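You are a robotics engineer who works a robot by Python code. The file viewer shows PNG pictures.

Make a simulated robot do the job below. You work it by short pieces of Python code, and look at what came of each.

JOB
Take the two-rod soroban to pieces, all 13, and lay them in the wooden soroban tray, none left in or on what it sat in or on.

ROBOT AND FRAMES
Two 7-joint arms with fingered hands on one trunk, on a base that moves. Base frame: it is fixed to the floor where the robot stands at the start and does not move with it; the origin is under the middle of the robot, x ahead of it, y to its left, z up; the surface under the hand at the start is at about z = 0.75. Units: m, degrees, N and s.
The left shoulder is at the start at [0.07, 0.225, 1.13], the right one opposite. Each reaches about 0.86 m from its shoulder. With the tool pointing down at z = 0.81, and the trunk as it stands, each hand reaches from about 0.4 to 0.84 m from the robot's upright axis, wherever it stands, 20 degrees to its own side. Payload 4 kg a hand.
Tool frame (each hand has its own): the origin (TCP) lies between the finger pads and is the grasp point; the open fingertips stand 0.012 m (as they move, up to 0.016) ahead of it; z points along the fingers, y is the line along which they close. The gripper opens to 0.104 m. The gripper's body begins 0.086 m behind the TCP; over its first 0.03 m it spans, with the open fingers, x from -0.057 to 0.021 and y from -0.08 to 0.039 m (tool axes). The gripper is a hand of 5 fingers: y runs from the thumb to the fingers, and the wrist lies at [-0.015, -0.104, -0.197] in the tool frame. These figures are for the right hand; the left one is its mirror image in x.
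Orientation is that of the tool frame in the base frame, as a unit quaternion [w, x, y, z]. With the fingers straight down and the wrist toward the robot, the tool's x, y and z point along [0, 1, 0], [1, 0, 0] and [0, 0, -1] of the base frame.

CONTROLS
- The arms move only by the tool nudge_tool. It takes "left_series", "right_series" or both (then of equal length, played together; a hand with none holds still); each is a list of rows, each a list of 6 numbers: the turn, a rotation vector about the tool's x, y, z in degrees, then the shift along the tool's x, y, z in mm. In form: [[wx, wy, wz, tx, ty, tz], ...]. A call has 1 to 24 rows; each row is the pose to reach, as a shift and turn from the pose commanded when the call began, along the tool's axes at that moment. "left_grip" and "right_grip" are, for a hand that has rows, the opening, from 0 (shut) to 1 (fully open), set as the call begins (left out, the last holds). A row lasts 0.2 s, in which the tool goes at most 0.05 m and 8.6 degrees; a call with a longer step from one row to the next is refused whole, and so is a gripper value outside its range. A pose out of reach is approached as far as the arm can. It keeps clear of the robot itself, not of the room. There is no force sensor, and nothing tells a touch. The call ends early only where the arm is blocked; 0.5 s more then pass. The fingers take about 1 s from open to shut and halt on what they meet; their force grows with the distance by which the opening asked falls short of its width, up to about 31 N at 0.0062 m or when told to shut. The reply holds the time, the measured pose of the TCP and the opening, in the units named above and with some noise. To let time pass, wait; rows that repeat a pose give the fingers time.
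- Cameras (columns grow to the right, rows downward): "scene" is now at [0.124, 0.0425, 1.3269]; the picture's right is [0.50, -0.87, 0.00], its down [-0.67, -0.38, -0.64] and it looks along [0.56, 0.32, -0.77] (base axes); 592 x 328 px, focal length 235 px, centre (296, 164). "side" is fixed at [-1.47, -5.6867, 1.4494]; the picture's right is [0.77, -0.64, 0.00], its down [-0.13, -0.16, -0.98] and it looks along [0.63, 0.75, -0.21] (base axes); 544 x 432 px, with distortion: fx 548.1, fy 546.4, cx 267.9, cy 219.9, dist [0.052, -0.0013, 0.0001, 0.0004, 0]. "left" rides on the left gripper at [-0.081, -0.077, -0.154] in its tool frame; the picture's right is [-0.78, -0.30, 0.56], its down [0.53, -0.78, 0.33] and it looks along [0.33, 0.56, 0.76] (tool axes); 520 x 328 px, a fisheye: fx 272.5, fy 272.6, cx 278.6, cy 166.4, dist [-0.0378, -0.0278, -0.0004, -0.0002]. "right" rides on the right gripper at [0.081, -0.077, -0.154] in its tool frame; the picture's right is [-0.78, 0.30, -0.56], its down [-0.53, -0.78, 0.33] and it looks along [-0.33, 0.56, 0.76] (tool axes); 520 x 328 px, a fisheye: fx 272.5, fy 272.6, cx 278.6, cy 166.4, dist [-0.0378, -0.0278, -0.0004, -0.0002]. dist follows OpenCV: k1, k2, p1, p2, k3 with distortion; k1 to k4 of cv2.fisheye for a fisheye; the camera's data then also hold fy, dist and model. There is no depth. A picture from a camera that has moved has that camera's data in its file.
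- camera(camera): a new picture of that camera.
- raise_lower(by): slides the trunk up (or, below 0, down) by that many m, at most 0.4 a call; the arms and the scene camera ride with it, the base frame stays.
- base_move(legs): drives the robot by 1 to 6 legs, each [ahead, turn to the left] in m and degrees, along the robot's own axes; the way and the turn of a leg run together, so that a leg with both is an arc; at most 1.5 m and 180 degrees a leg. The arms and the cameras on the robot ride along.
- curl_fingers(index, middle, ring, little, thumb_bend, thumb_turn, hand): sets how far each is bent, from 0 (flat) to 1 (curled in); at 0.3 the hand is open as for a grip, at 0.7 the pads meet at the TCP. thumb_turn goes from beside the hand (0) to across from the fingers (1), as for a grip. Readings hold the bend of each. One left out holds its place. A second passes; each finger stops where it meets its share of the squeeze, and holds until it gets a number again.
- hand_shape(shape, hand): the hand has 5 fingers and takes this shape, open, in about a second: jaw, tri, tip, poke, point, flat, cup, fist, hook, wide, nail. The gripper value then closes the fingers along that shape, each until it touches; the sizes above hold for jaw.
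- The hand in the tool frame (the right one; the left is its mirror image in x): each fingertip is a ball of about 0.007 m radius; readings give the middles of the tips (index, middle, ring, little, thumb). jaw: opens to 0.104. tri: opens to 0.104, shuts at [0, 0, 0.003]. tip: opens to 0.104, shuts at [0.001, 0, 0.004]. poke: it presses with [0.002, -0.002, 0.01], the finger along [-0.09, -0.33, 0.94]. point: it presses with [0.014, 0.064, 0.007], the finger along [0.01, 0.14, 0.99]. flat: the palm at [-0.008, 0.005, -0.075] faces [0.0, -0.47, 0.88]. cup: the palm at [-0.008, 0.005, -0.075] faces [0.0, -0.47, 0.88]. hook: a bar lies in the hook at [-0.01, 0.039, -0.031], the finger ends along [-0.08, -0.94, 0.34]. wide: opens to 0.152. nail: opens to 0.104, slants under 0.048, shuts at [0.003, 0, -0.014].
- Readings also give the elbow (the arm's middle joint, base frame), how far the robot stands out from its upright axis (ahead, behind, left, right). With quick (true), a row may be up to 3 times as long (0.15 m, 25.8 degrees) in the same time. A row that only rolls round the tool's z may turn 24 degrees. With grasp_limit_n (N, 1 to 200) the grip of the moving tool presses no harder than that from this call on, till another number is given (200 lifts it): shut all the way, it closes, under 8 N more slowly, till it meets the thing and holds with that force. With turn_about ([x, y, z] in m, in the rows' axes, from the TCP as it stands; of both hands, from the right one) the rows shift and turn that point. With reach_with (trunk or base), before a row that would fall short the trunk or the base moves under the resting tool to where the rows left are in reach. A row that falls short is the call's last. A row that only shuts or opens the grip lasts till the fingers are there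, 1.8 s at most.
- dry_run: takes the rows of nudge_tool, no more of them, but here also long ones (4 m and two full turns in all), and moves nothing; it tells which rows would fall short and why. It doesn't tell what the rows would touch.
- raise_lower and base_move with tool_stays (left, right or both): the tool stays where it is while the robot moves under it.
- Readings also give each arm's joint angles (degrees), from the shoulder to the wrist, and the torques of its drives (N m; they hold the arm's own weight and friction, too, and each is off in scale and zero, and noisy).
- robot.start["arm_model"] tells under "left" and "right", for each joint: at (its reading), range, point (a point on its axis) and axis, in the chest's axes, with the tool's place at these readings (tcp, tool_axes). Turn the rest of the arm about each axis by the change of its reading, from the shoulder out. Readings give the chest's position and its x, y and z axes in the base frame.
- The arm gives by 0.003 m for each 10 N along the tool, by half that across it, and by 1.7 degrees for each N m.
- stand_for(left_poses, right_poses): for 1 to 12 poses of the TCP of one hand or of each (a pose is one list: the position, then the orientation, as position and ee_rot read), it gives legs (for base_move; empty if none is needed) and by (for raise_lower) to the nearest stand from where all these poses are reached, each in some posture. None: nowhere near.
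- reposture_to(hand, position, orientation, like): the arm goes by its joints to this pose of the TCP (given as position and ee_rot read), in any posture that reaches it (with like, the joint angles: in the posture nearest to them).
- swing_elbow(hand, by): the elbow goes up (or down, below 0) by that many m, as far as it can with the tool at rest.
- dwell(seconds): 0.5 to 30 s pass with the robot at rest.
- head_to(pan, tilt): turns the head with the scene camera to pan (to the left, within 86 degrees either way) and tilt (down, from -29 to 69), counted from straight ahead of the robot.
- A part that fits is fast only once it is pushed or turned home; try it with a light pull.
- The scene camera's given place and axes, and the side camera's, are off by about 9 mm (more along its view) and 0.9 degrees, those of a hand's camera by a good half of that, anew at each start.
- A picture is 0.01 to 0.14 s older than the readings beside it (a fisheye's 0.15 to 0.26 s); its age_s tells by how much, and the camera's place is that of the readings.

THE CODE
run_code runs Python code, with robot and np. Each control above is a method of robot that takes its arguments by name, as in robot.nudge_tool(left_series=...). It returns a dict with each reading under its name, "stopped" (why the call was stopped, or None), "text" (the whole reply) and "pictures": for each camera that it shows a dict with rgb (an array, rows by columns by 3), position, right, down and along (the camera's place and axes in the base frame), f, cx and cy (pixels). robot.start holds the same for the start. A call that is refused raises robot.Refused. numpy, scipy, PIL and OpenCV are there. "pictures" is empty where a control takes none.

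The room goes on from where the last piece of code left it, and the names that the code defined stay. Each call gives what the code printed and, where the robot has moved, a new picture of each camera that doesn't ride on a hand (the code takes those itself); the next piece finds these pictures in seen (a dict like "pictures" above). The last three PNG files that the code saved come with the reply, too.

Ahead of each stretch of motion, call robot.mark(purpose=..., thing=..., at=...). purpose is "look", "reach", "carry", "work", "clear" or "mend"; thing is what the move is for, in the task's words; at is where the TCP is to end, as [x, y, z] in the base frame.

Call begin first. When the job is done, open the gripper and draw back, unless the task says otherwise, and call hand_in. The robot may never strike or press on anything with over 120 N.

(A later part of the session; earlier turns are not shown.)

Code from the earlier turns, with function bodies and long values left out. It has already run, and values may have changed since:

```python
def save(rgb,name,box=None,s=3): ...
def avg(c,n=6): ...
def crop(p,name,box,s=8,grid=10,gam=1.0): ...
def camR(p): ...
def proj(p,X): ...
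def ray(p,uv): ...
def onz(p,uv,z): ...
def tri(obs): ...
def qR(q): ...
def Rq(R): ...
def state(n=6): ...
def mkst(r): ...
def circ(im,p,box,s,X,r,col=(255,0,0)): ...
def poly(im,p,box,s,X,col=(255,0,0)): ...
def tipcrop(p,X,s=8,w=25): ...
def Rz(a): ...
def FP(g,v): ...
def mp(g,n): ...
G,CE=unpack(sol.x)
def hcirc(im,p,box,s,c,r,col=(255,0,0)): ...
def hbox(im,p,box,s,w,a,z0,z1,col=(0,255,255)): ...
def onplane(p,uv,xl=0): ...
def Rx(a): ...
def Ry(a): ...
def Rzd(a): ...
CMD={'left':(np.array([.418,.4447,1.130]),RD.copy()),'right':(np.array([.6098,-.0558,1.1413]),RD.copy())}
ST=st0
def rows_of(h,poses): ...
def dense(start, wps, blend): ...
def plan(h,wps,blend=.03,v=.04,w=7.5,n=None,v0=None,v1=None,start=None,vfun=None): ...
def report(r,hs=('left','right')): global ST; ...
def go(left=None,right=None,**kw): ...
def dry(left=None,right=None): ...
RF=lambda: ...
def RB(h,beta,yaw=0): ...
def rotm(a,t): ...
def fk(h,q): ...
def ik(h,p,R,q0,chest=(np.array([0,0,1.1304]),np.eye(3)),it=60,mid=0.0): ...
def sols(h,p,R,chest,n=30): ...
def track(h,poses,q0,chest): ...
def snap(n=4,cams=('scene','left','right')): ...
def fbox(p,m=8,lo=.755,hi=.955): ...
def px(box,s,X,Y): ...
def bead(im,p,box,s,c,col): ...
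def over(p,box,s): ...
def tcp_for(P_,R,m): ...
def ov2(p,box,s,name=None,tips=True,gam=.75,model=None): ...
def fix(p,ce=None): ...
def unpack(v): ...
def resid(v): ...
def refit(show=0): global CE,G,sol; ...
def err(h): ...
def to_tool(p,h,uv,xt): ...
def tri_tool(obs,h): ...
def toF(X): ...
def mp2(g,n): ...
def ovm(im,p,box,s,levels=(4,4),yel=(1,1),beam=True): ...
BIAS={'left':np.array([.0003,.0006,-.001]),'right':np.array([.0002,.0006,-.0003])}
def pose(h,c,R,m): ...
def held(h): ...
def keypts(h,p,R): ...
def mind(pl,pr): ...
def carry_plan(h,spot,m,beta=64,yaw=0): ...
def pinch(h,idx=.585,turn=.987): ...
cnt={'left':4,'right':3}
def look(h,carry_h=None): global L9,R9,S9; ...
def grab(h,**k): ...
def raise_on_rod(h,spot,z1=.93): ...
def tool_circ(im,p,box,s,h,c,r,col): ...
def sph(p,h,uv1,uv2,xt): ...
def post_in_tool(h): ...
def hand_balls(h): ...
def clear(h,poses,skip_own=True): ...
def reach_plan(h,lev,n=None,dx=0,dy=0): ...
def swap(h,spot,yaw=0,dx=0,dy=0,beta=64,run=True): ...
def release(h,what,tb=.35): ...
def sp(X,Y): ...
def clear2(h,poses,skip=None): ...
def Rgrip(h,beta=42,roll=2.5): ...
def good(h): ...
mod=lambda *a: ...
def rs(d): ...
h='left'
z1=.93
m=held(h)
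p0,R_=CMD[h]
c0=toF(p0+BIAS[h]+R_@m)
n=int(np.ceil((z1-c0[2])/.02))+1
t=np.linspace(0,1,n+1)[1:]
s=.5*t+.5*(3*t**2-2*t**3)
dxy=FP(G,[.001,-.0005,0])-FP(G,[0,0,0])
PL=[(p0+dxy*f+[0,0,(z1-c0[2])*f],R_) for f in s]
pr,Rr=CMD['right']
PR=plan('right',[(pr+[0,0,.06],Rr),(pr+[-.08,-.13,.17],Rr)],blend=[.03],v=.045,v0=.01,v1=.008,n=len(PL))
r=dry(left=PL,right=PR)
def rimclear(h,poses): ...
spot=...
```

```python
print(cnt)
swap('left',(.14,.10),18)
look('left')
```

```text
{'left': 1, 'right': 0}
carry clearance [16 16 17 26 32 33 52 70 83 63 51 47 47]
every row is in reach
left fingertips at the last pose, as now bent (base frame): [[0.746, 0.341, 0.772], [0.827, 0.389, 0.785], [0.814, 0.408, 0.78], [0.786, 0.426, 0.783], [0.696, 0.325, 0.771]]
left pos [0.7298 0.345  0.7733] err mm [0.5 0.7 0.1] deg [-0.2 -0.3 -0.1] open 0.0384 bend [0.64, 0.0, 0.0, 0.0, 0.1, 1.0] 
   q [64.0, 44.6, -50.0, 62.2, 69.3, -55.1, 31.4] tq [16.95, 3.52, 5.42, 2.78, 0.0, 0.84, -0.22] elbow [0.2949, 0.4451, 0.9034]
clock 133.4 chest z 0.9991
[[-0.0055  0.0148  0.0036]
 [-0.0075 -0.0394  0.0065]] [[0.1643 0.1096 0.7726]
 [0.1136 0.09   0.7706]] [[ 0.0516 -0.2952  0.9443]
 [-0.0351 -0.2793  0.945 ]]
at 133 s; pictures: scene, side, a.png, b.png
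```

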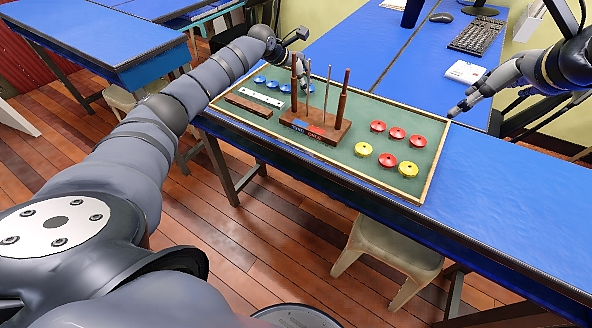

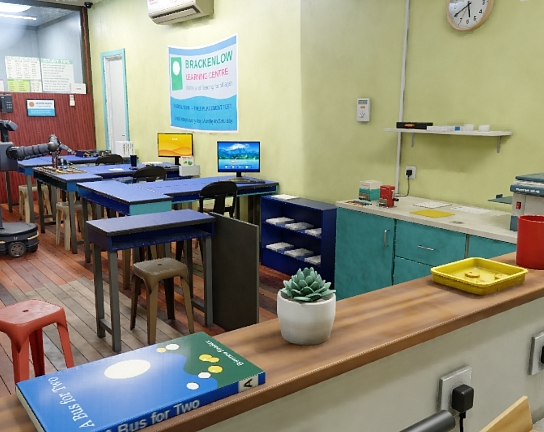

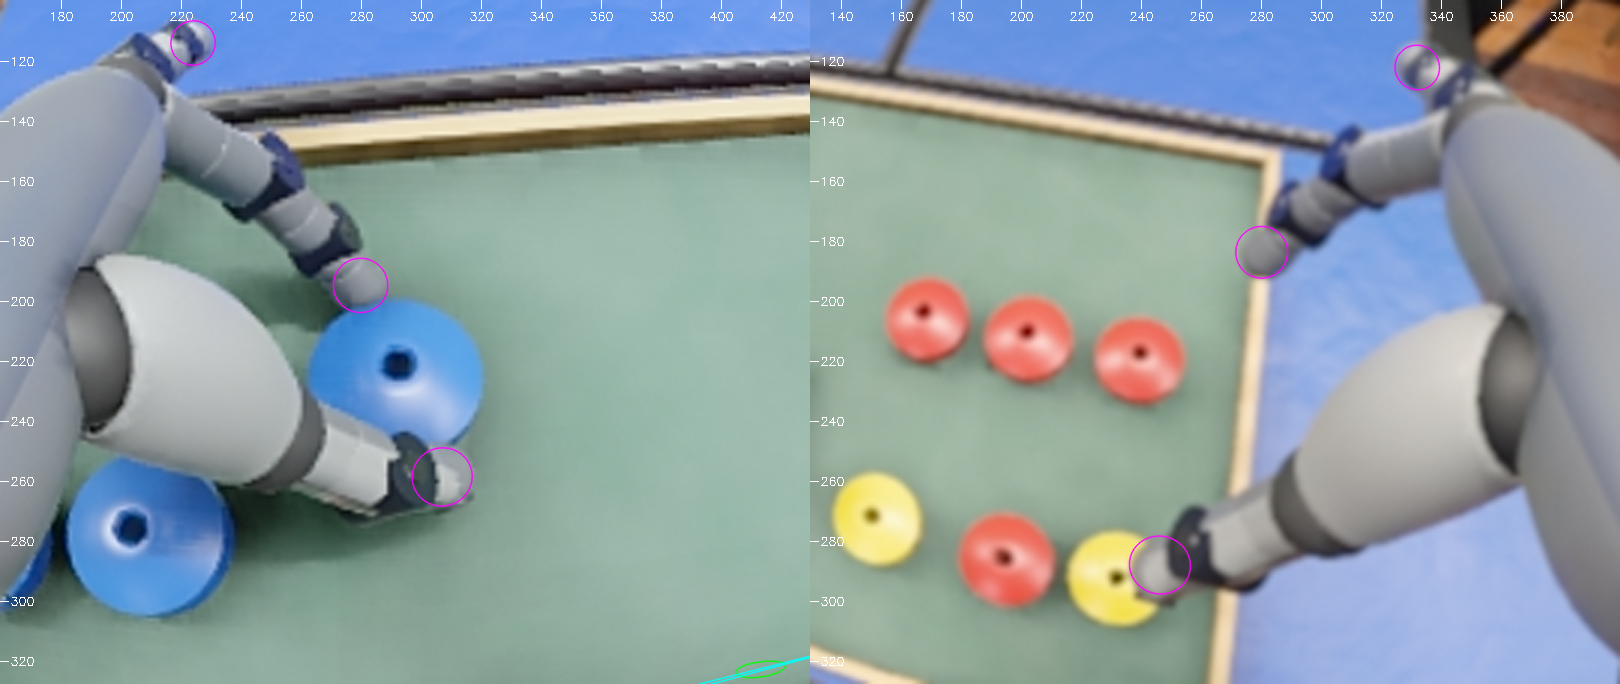

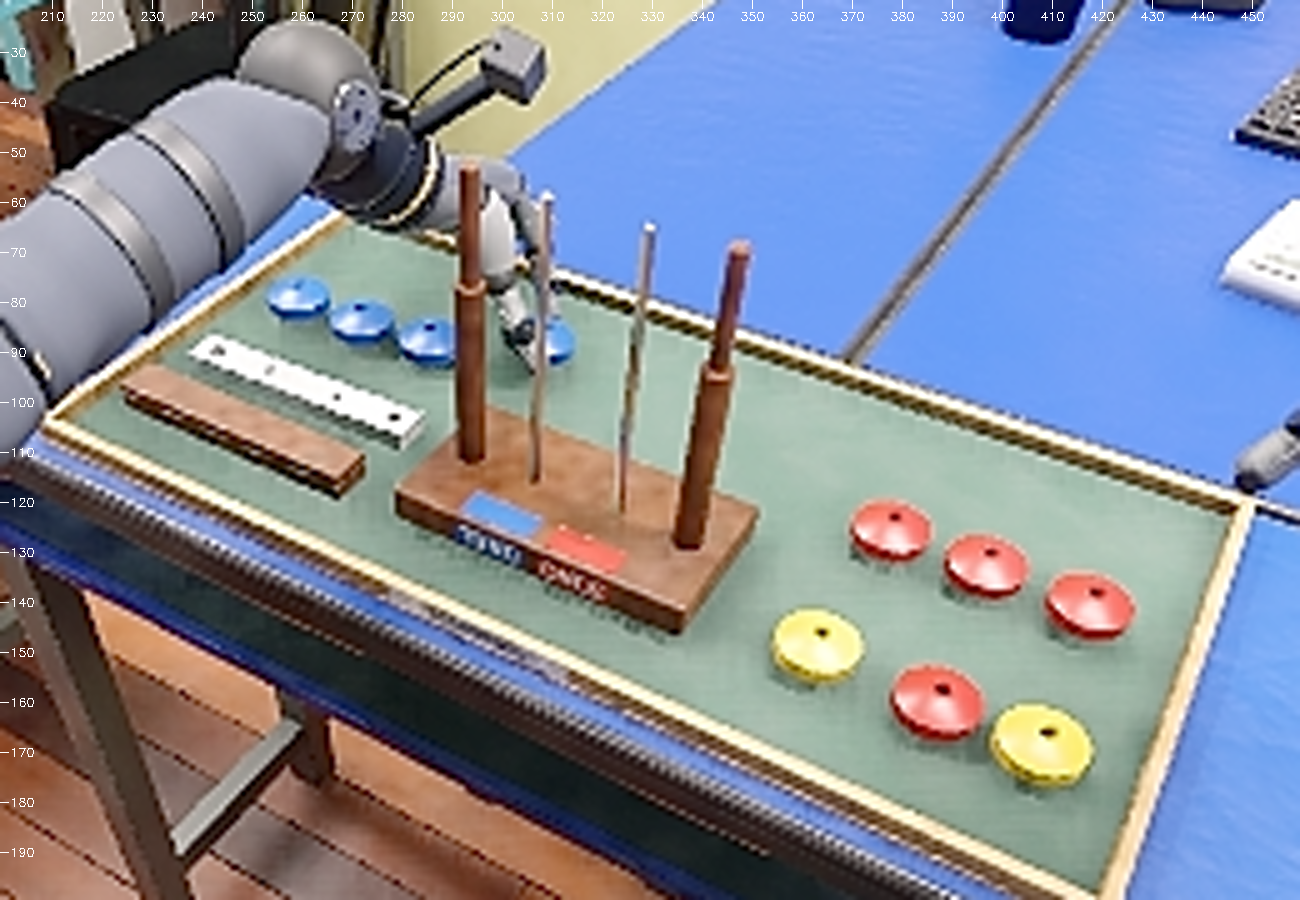

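```python
release('left','blue bead',.33)
pl,Rl=CMD['left'];pr,Rr=CMD['right']
P1=[(pl+[0,0,z],Rl) for z in (.012,.04,.07)]
Re=RB('left',58,5)
P2=plan('left',[(pl+[-.03,.05,.14],Rl),(pl+[-.17,.16,.2],Re)],blend=[.04],v=.046,v0=.02,v1=.008,start=P1[-1])
PR=plan('right',[(pr+[-.06,-.03,.03],Rr)],blend=[],v=.02,v0=.008,v1=.005,n=len(P2))
print(len(P2),len(PR),clear2('left',P1+P2),clear('left',P1+P2))
r=dry(left=P1+P2,right=[CMD['right']]*3+PR)
```

```text
left pos [0.7306 0.3457 0.7733] err mm [1.3 1.4 0.1] deg [-0.1 -0.2 -0.1] open 0.0824 bend [0.5, 0.0, 0.0, 0.0, 0.28, 0.94] 
   q [64.0, 44.6, -50.0, 62.2, 69.2, -55.1, 31.4] tq [18.58, 3.95, 5.35, 3.27, 0.04, 0.79, -0.19] elbow [0.2949, 0.4451, 0.9034]
clock 134.3 chest z 0.9991
[[-0.0062  0.0332  0.0043]
 [-0.005  -0.0648  0.    ]]
9 9 [[  9  26  55  81 101 127 150 166 179 190 198 203]
 [ 29  35  50  69  85 111 139 152 163 173 183 189]
 [ 30  42  58  74  86 107 126 140 153 166 177 183]] [ 47  50  62  66  65  66  76  95 123 151 167 175]
every row is in reach
left fingertips at the last pose, as now bent (base frame): [[0.593, 0.498, 0.973], [0.665, 0.527, 0.984], [0.656, 0.548, 0.976], [0.633, 0.572, 0.976], [0.495, 0.499, 0.975]]
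right fingertips at the last pose, as now bent (base frame): [[0.55, -0.085, 0.973], [0.614, -0.128, 0.986], [0.6, -0.147, 0.981], [0.573, -0.164, 0.984], [0.464, -0.064, 0.973]]
at 134 s; pictures: scene, side
```

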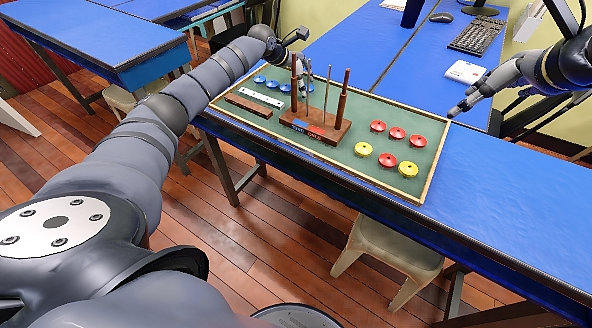

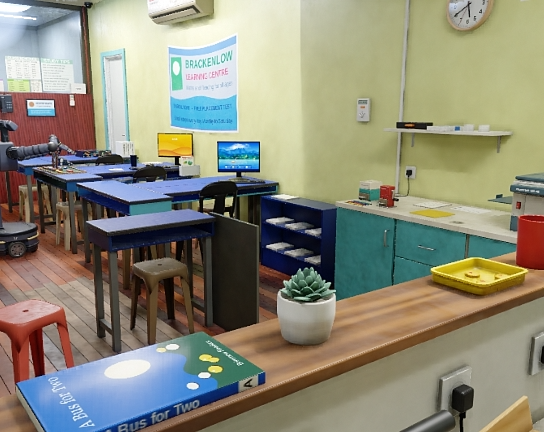

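```python
robot.mark(purpose="clear",thing="soroban tray",at=list(map(float,P2[-1][0])))
go(left=P1)
go(left=P2,right=PR,left_grip=1,right_grip=1)
S9,L9,R9=snap(4)
ov2(S9,(200,45,460,215),5,'a.png',tips=False)
ov2(L9,(120,20,520,328),3,'b.png',tips=False)
ov2(R9,(0,40,400,328),3,'c.png',tips=False)
```

```text
left pos [0.7308 0.3447 0.843 ] err mm [ 1.5  0.4 -0.2] deg [-0.1 -0.2  0. ] open 0.0825 bend [0.5, 0.0, 0.0, 0.0, 0.25, 0.96] 
   q [71.1, 45.1, -50.1, 63.2, 69.8, -62.2, 33.1] tq [18.11, 2.72, 6.09, 3.09, 0.07, 0.78, -0.18] elbow [0.3075, 0.4508, 0.9341]
clock 135.5 chest z 1.0004
left pos [0.561  0.5041 0.9736] err mm [ 1.7 -0.2  0.4] deg [ 0.  -0.2 -0.1] open 0.0988 bend [0.3, 0.3, 0.3, 0.3, 0.34, 0.97] 
   q [72.6, 68.8, -33.9, 64.0, 97.5, -86.8, 6.0] tq [12.29, 4.13, 5.05, 2.48, 0.51, 0.59, -0.26] elbow [0.198, 0.5289, 0.9758]
right pos [ 0.5172 -0.0847  0.9742] err mm [ 1.1 -1.6  0.3] deg [ 0.4 -0.  -0.1] open 0.0924 bend [0.31, 0.93, 0.95, 0.96, 0.33, 0.97] 
   q [104.3, 44.6, -78.3, 119.5, -108.8, 81.9, -79.5] tq [13.04, -1.04, 7.31, 0.59, -0.88, -0.39, -0.1] elbow [0.3088, -0.4431, 1.0663]
clock 138.2 chest z 1.0004
at 139 s; pictures: scene, side, a.png, b.png, c.png
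```

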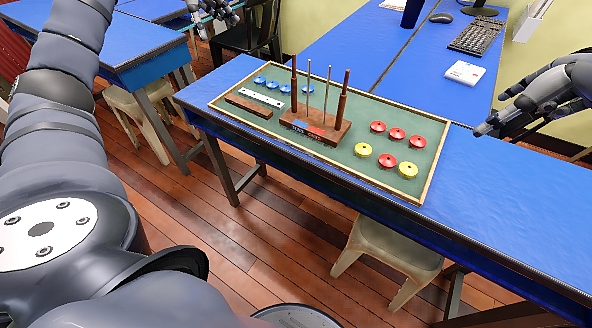

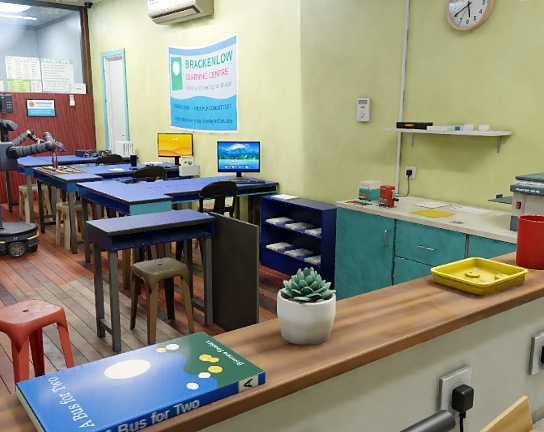

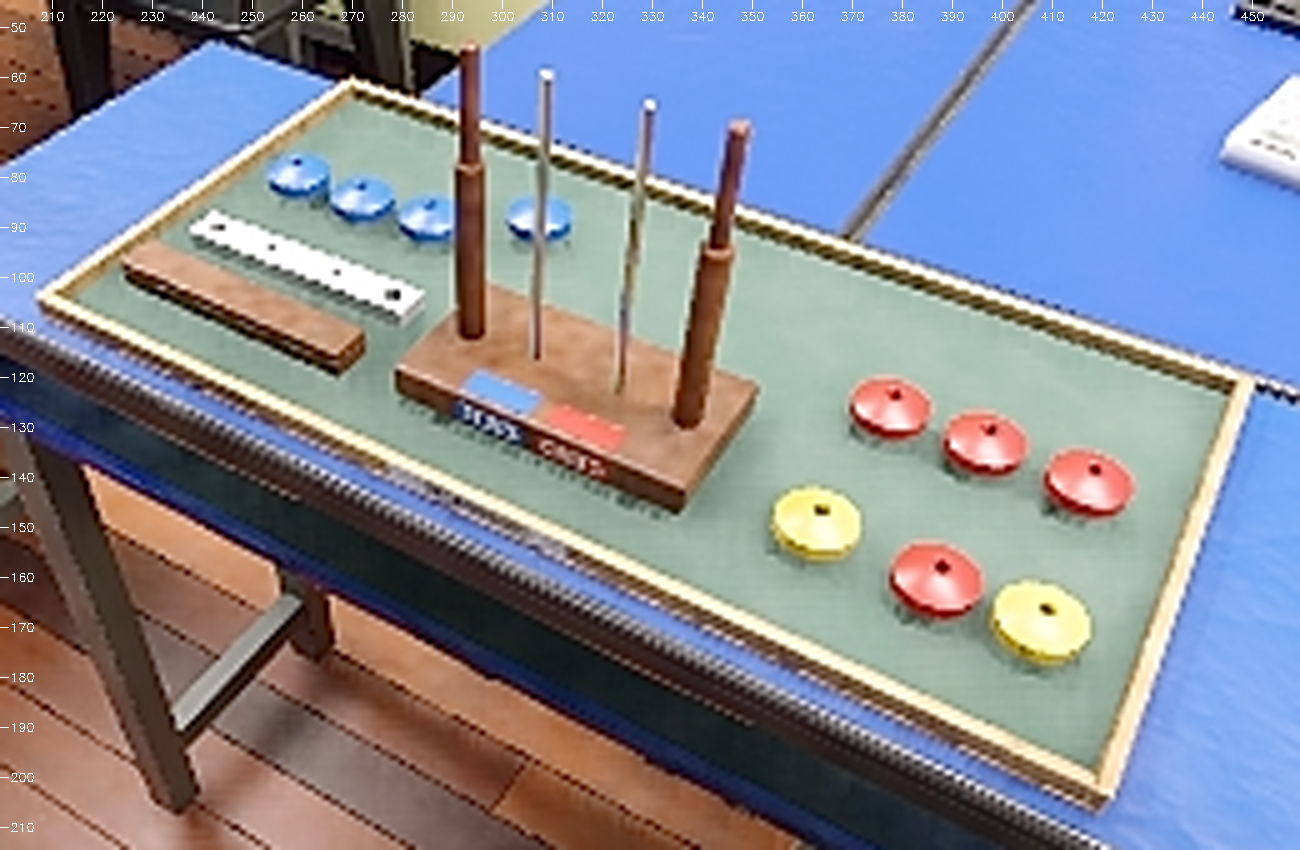

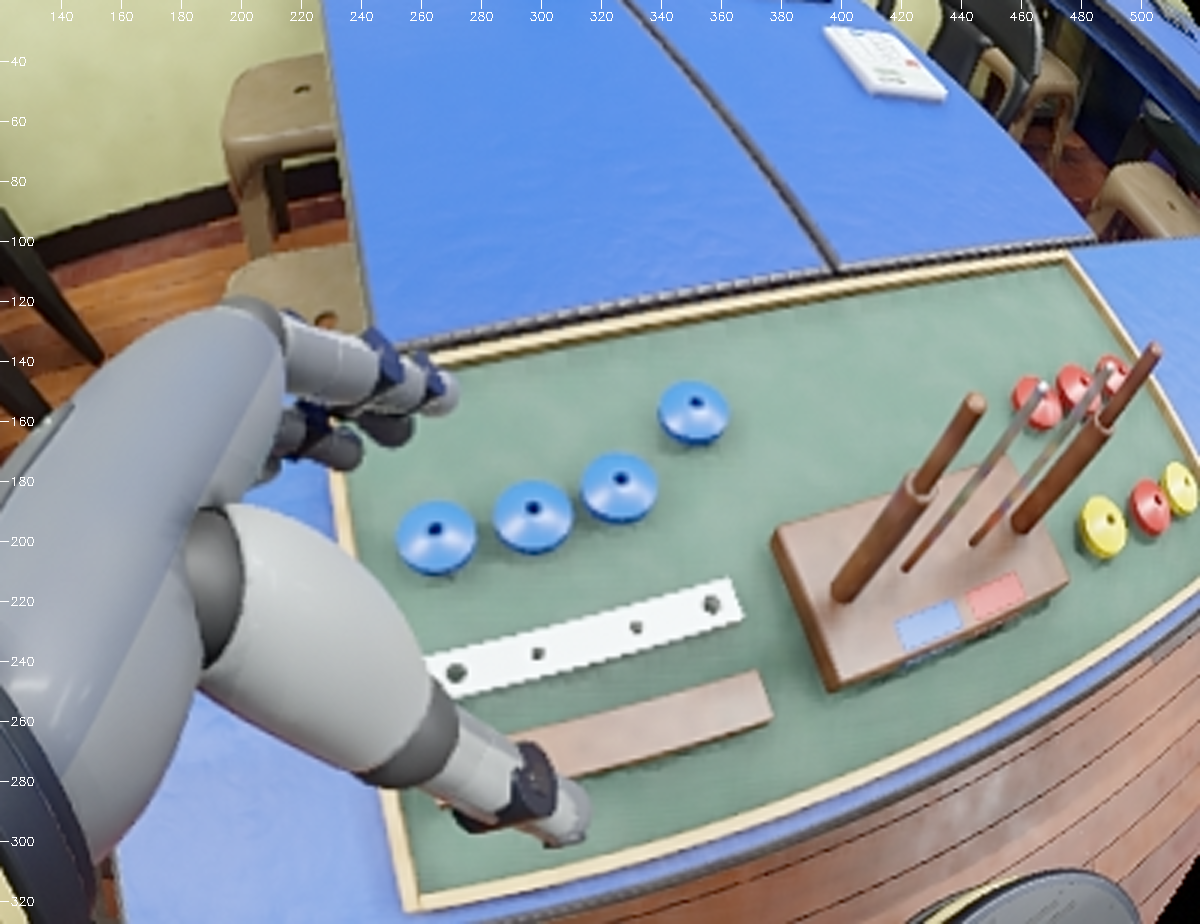

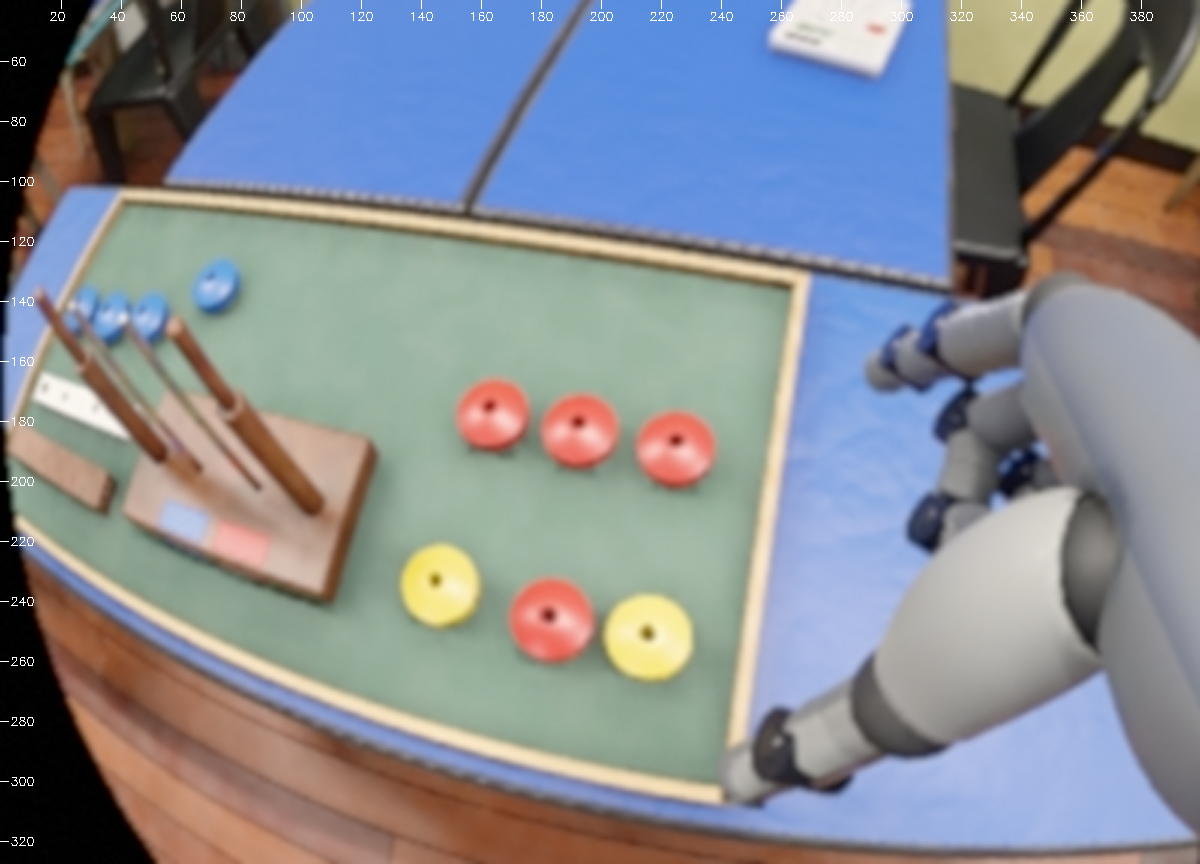

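Request:
hand_in()

```text
Handed in.
```

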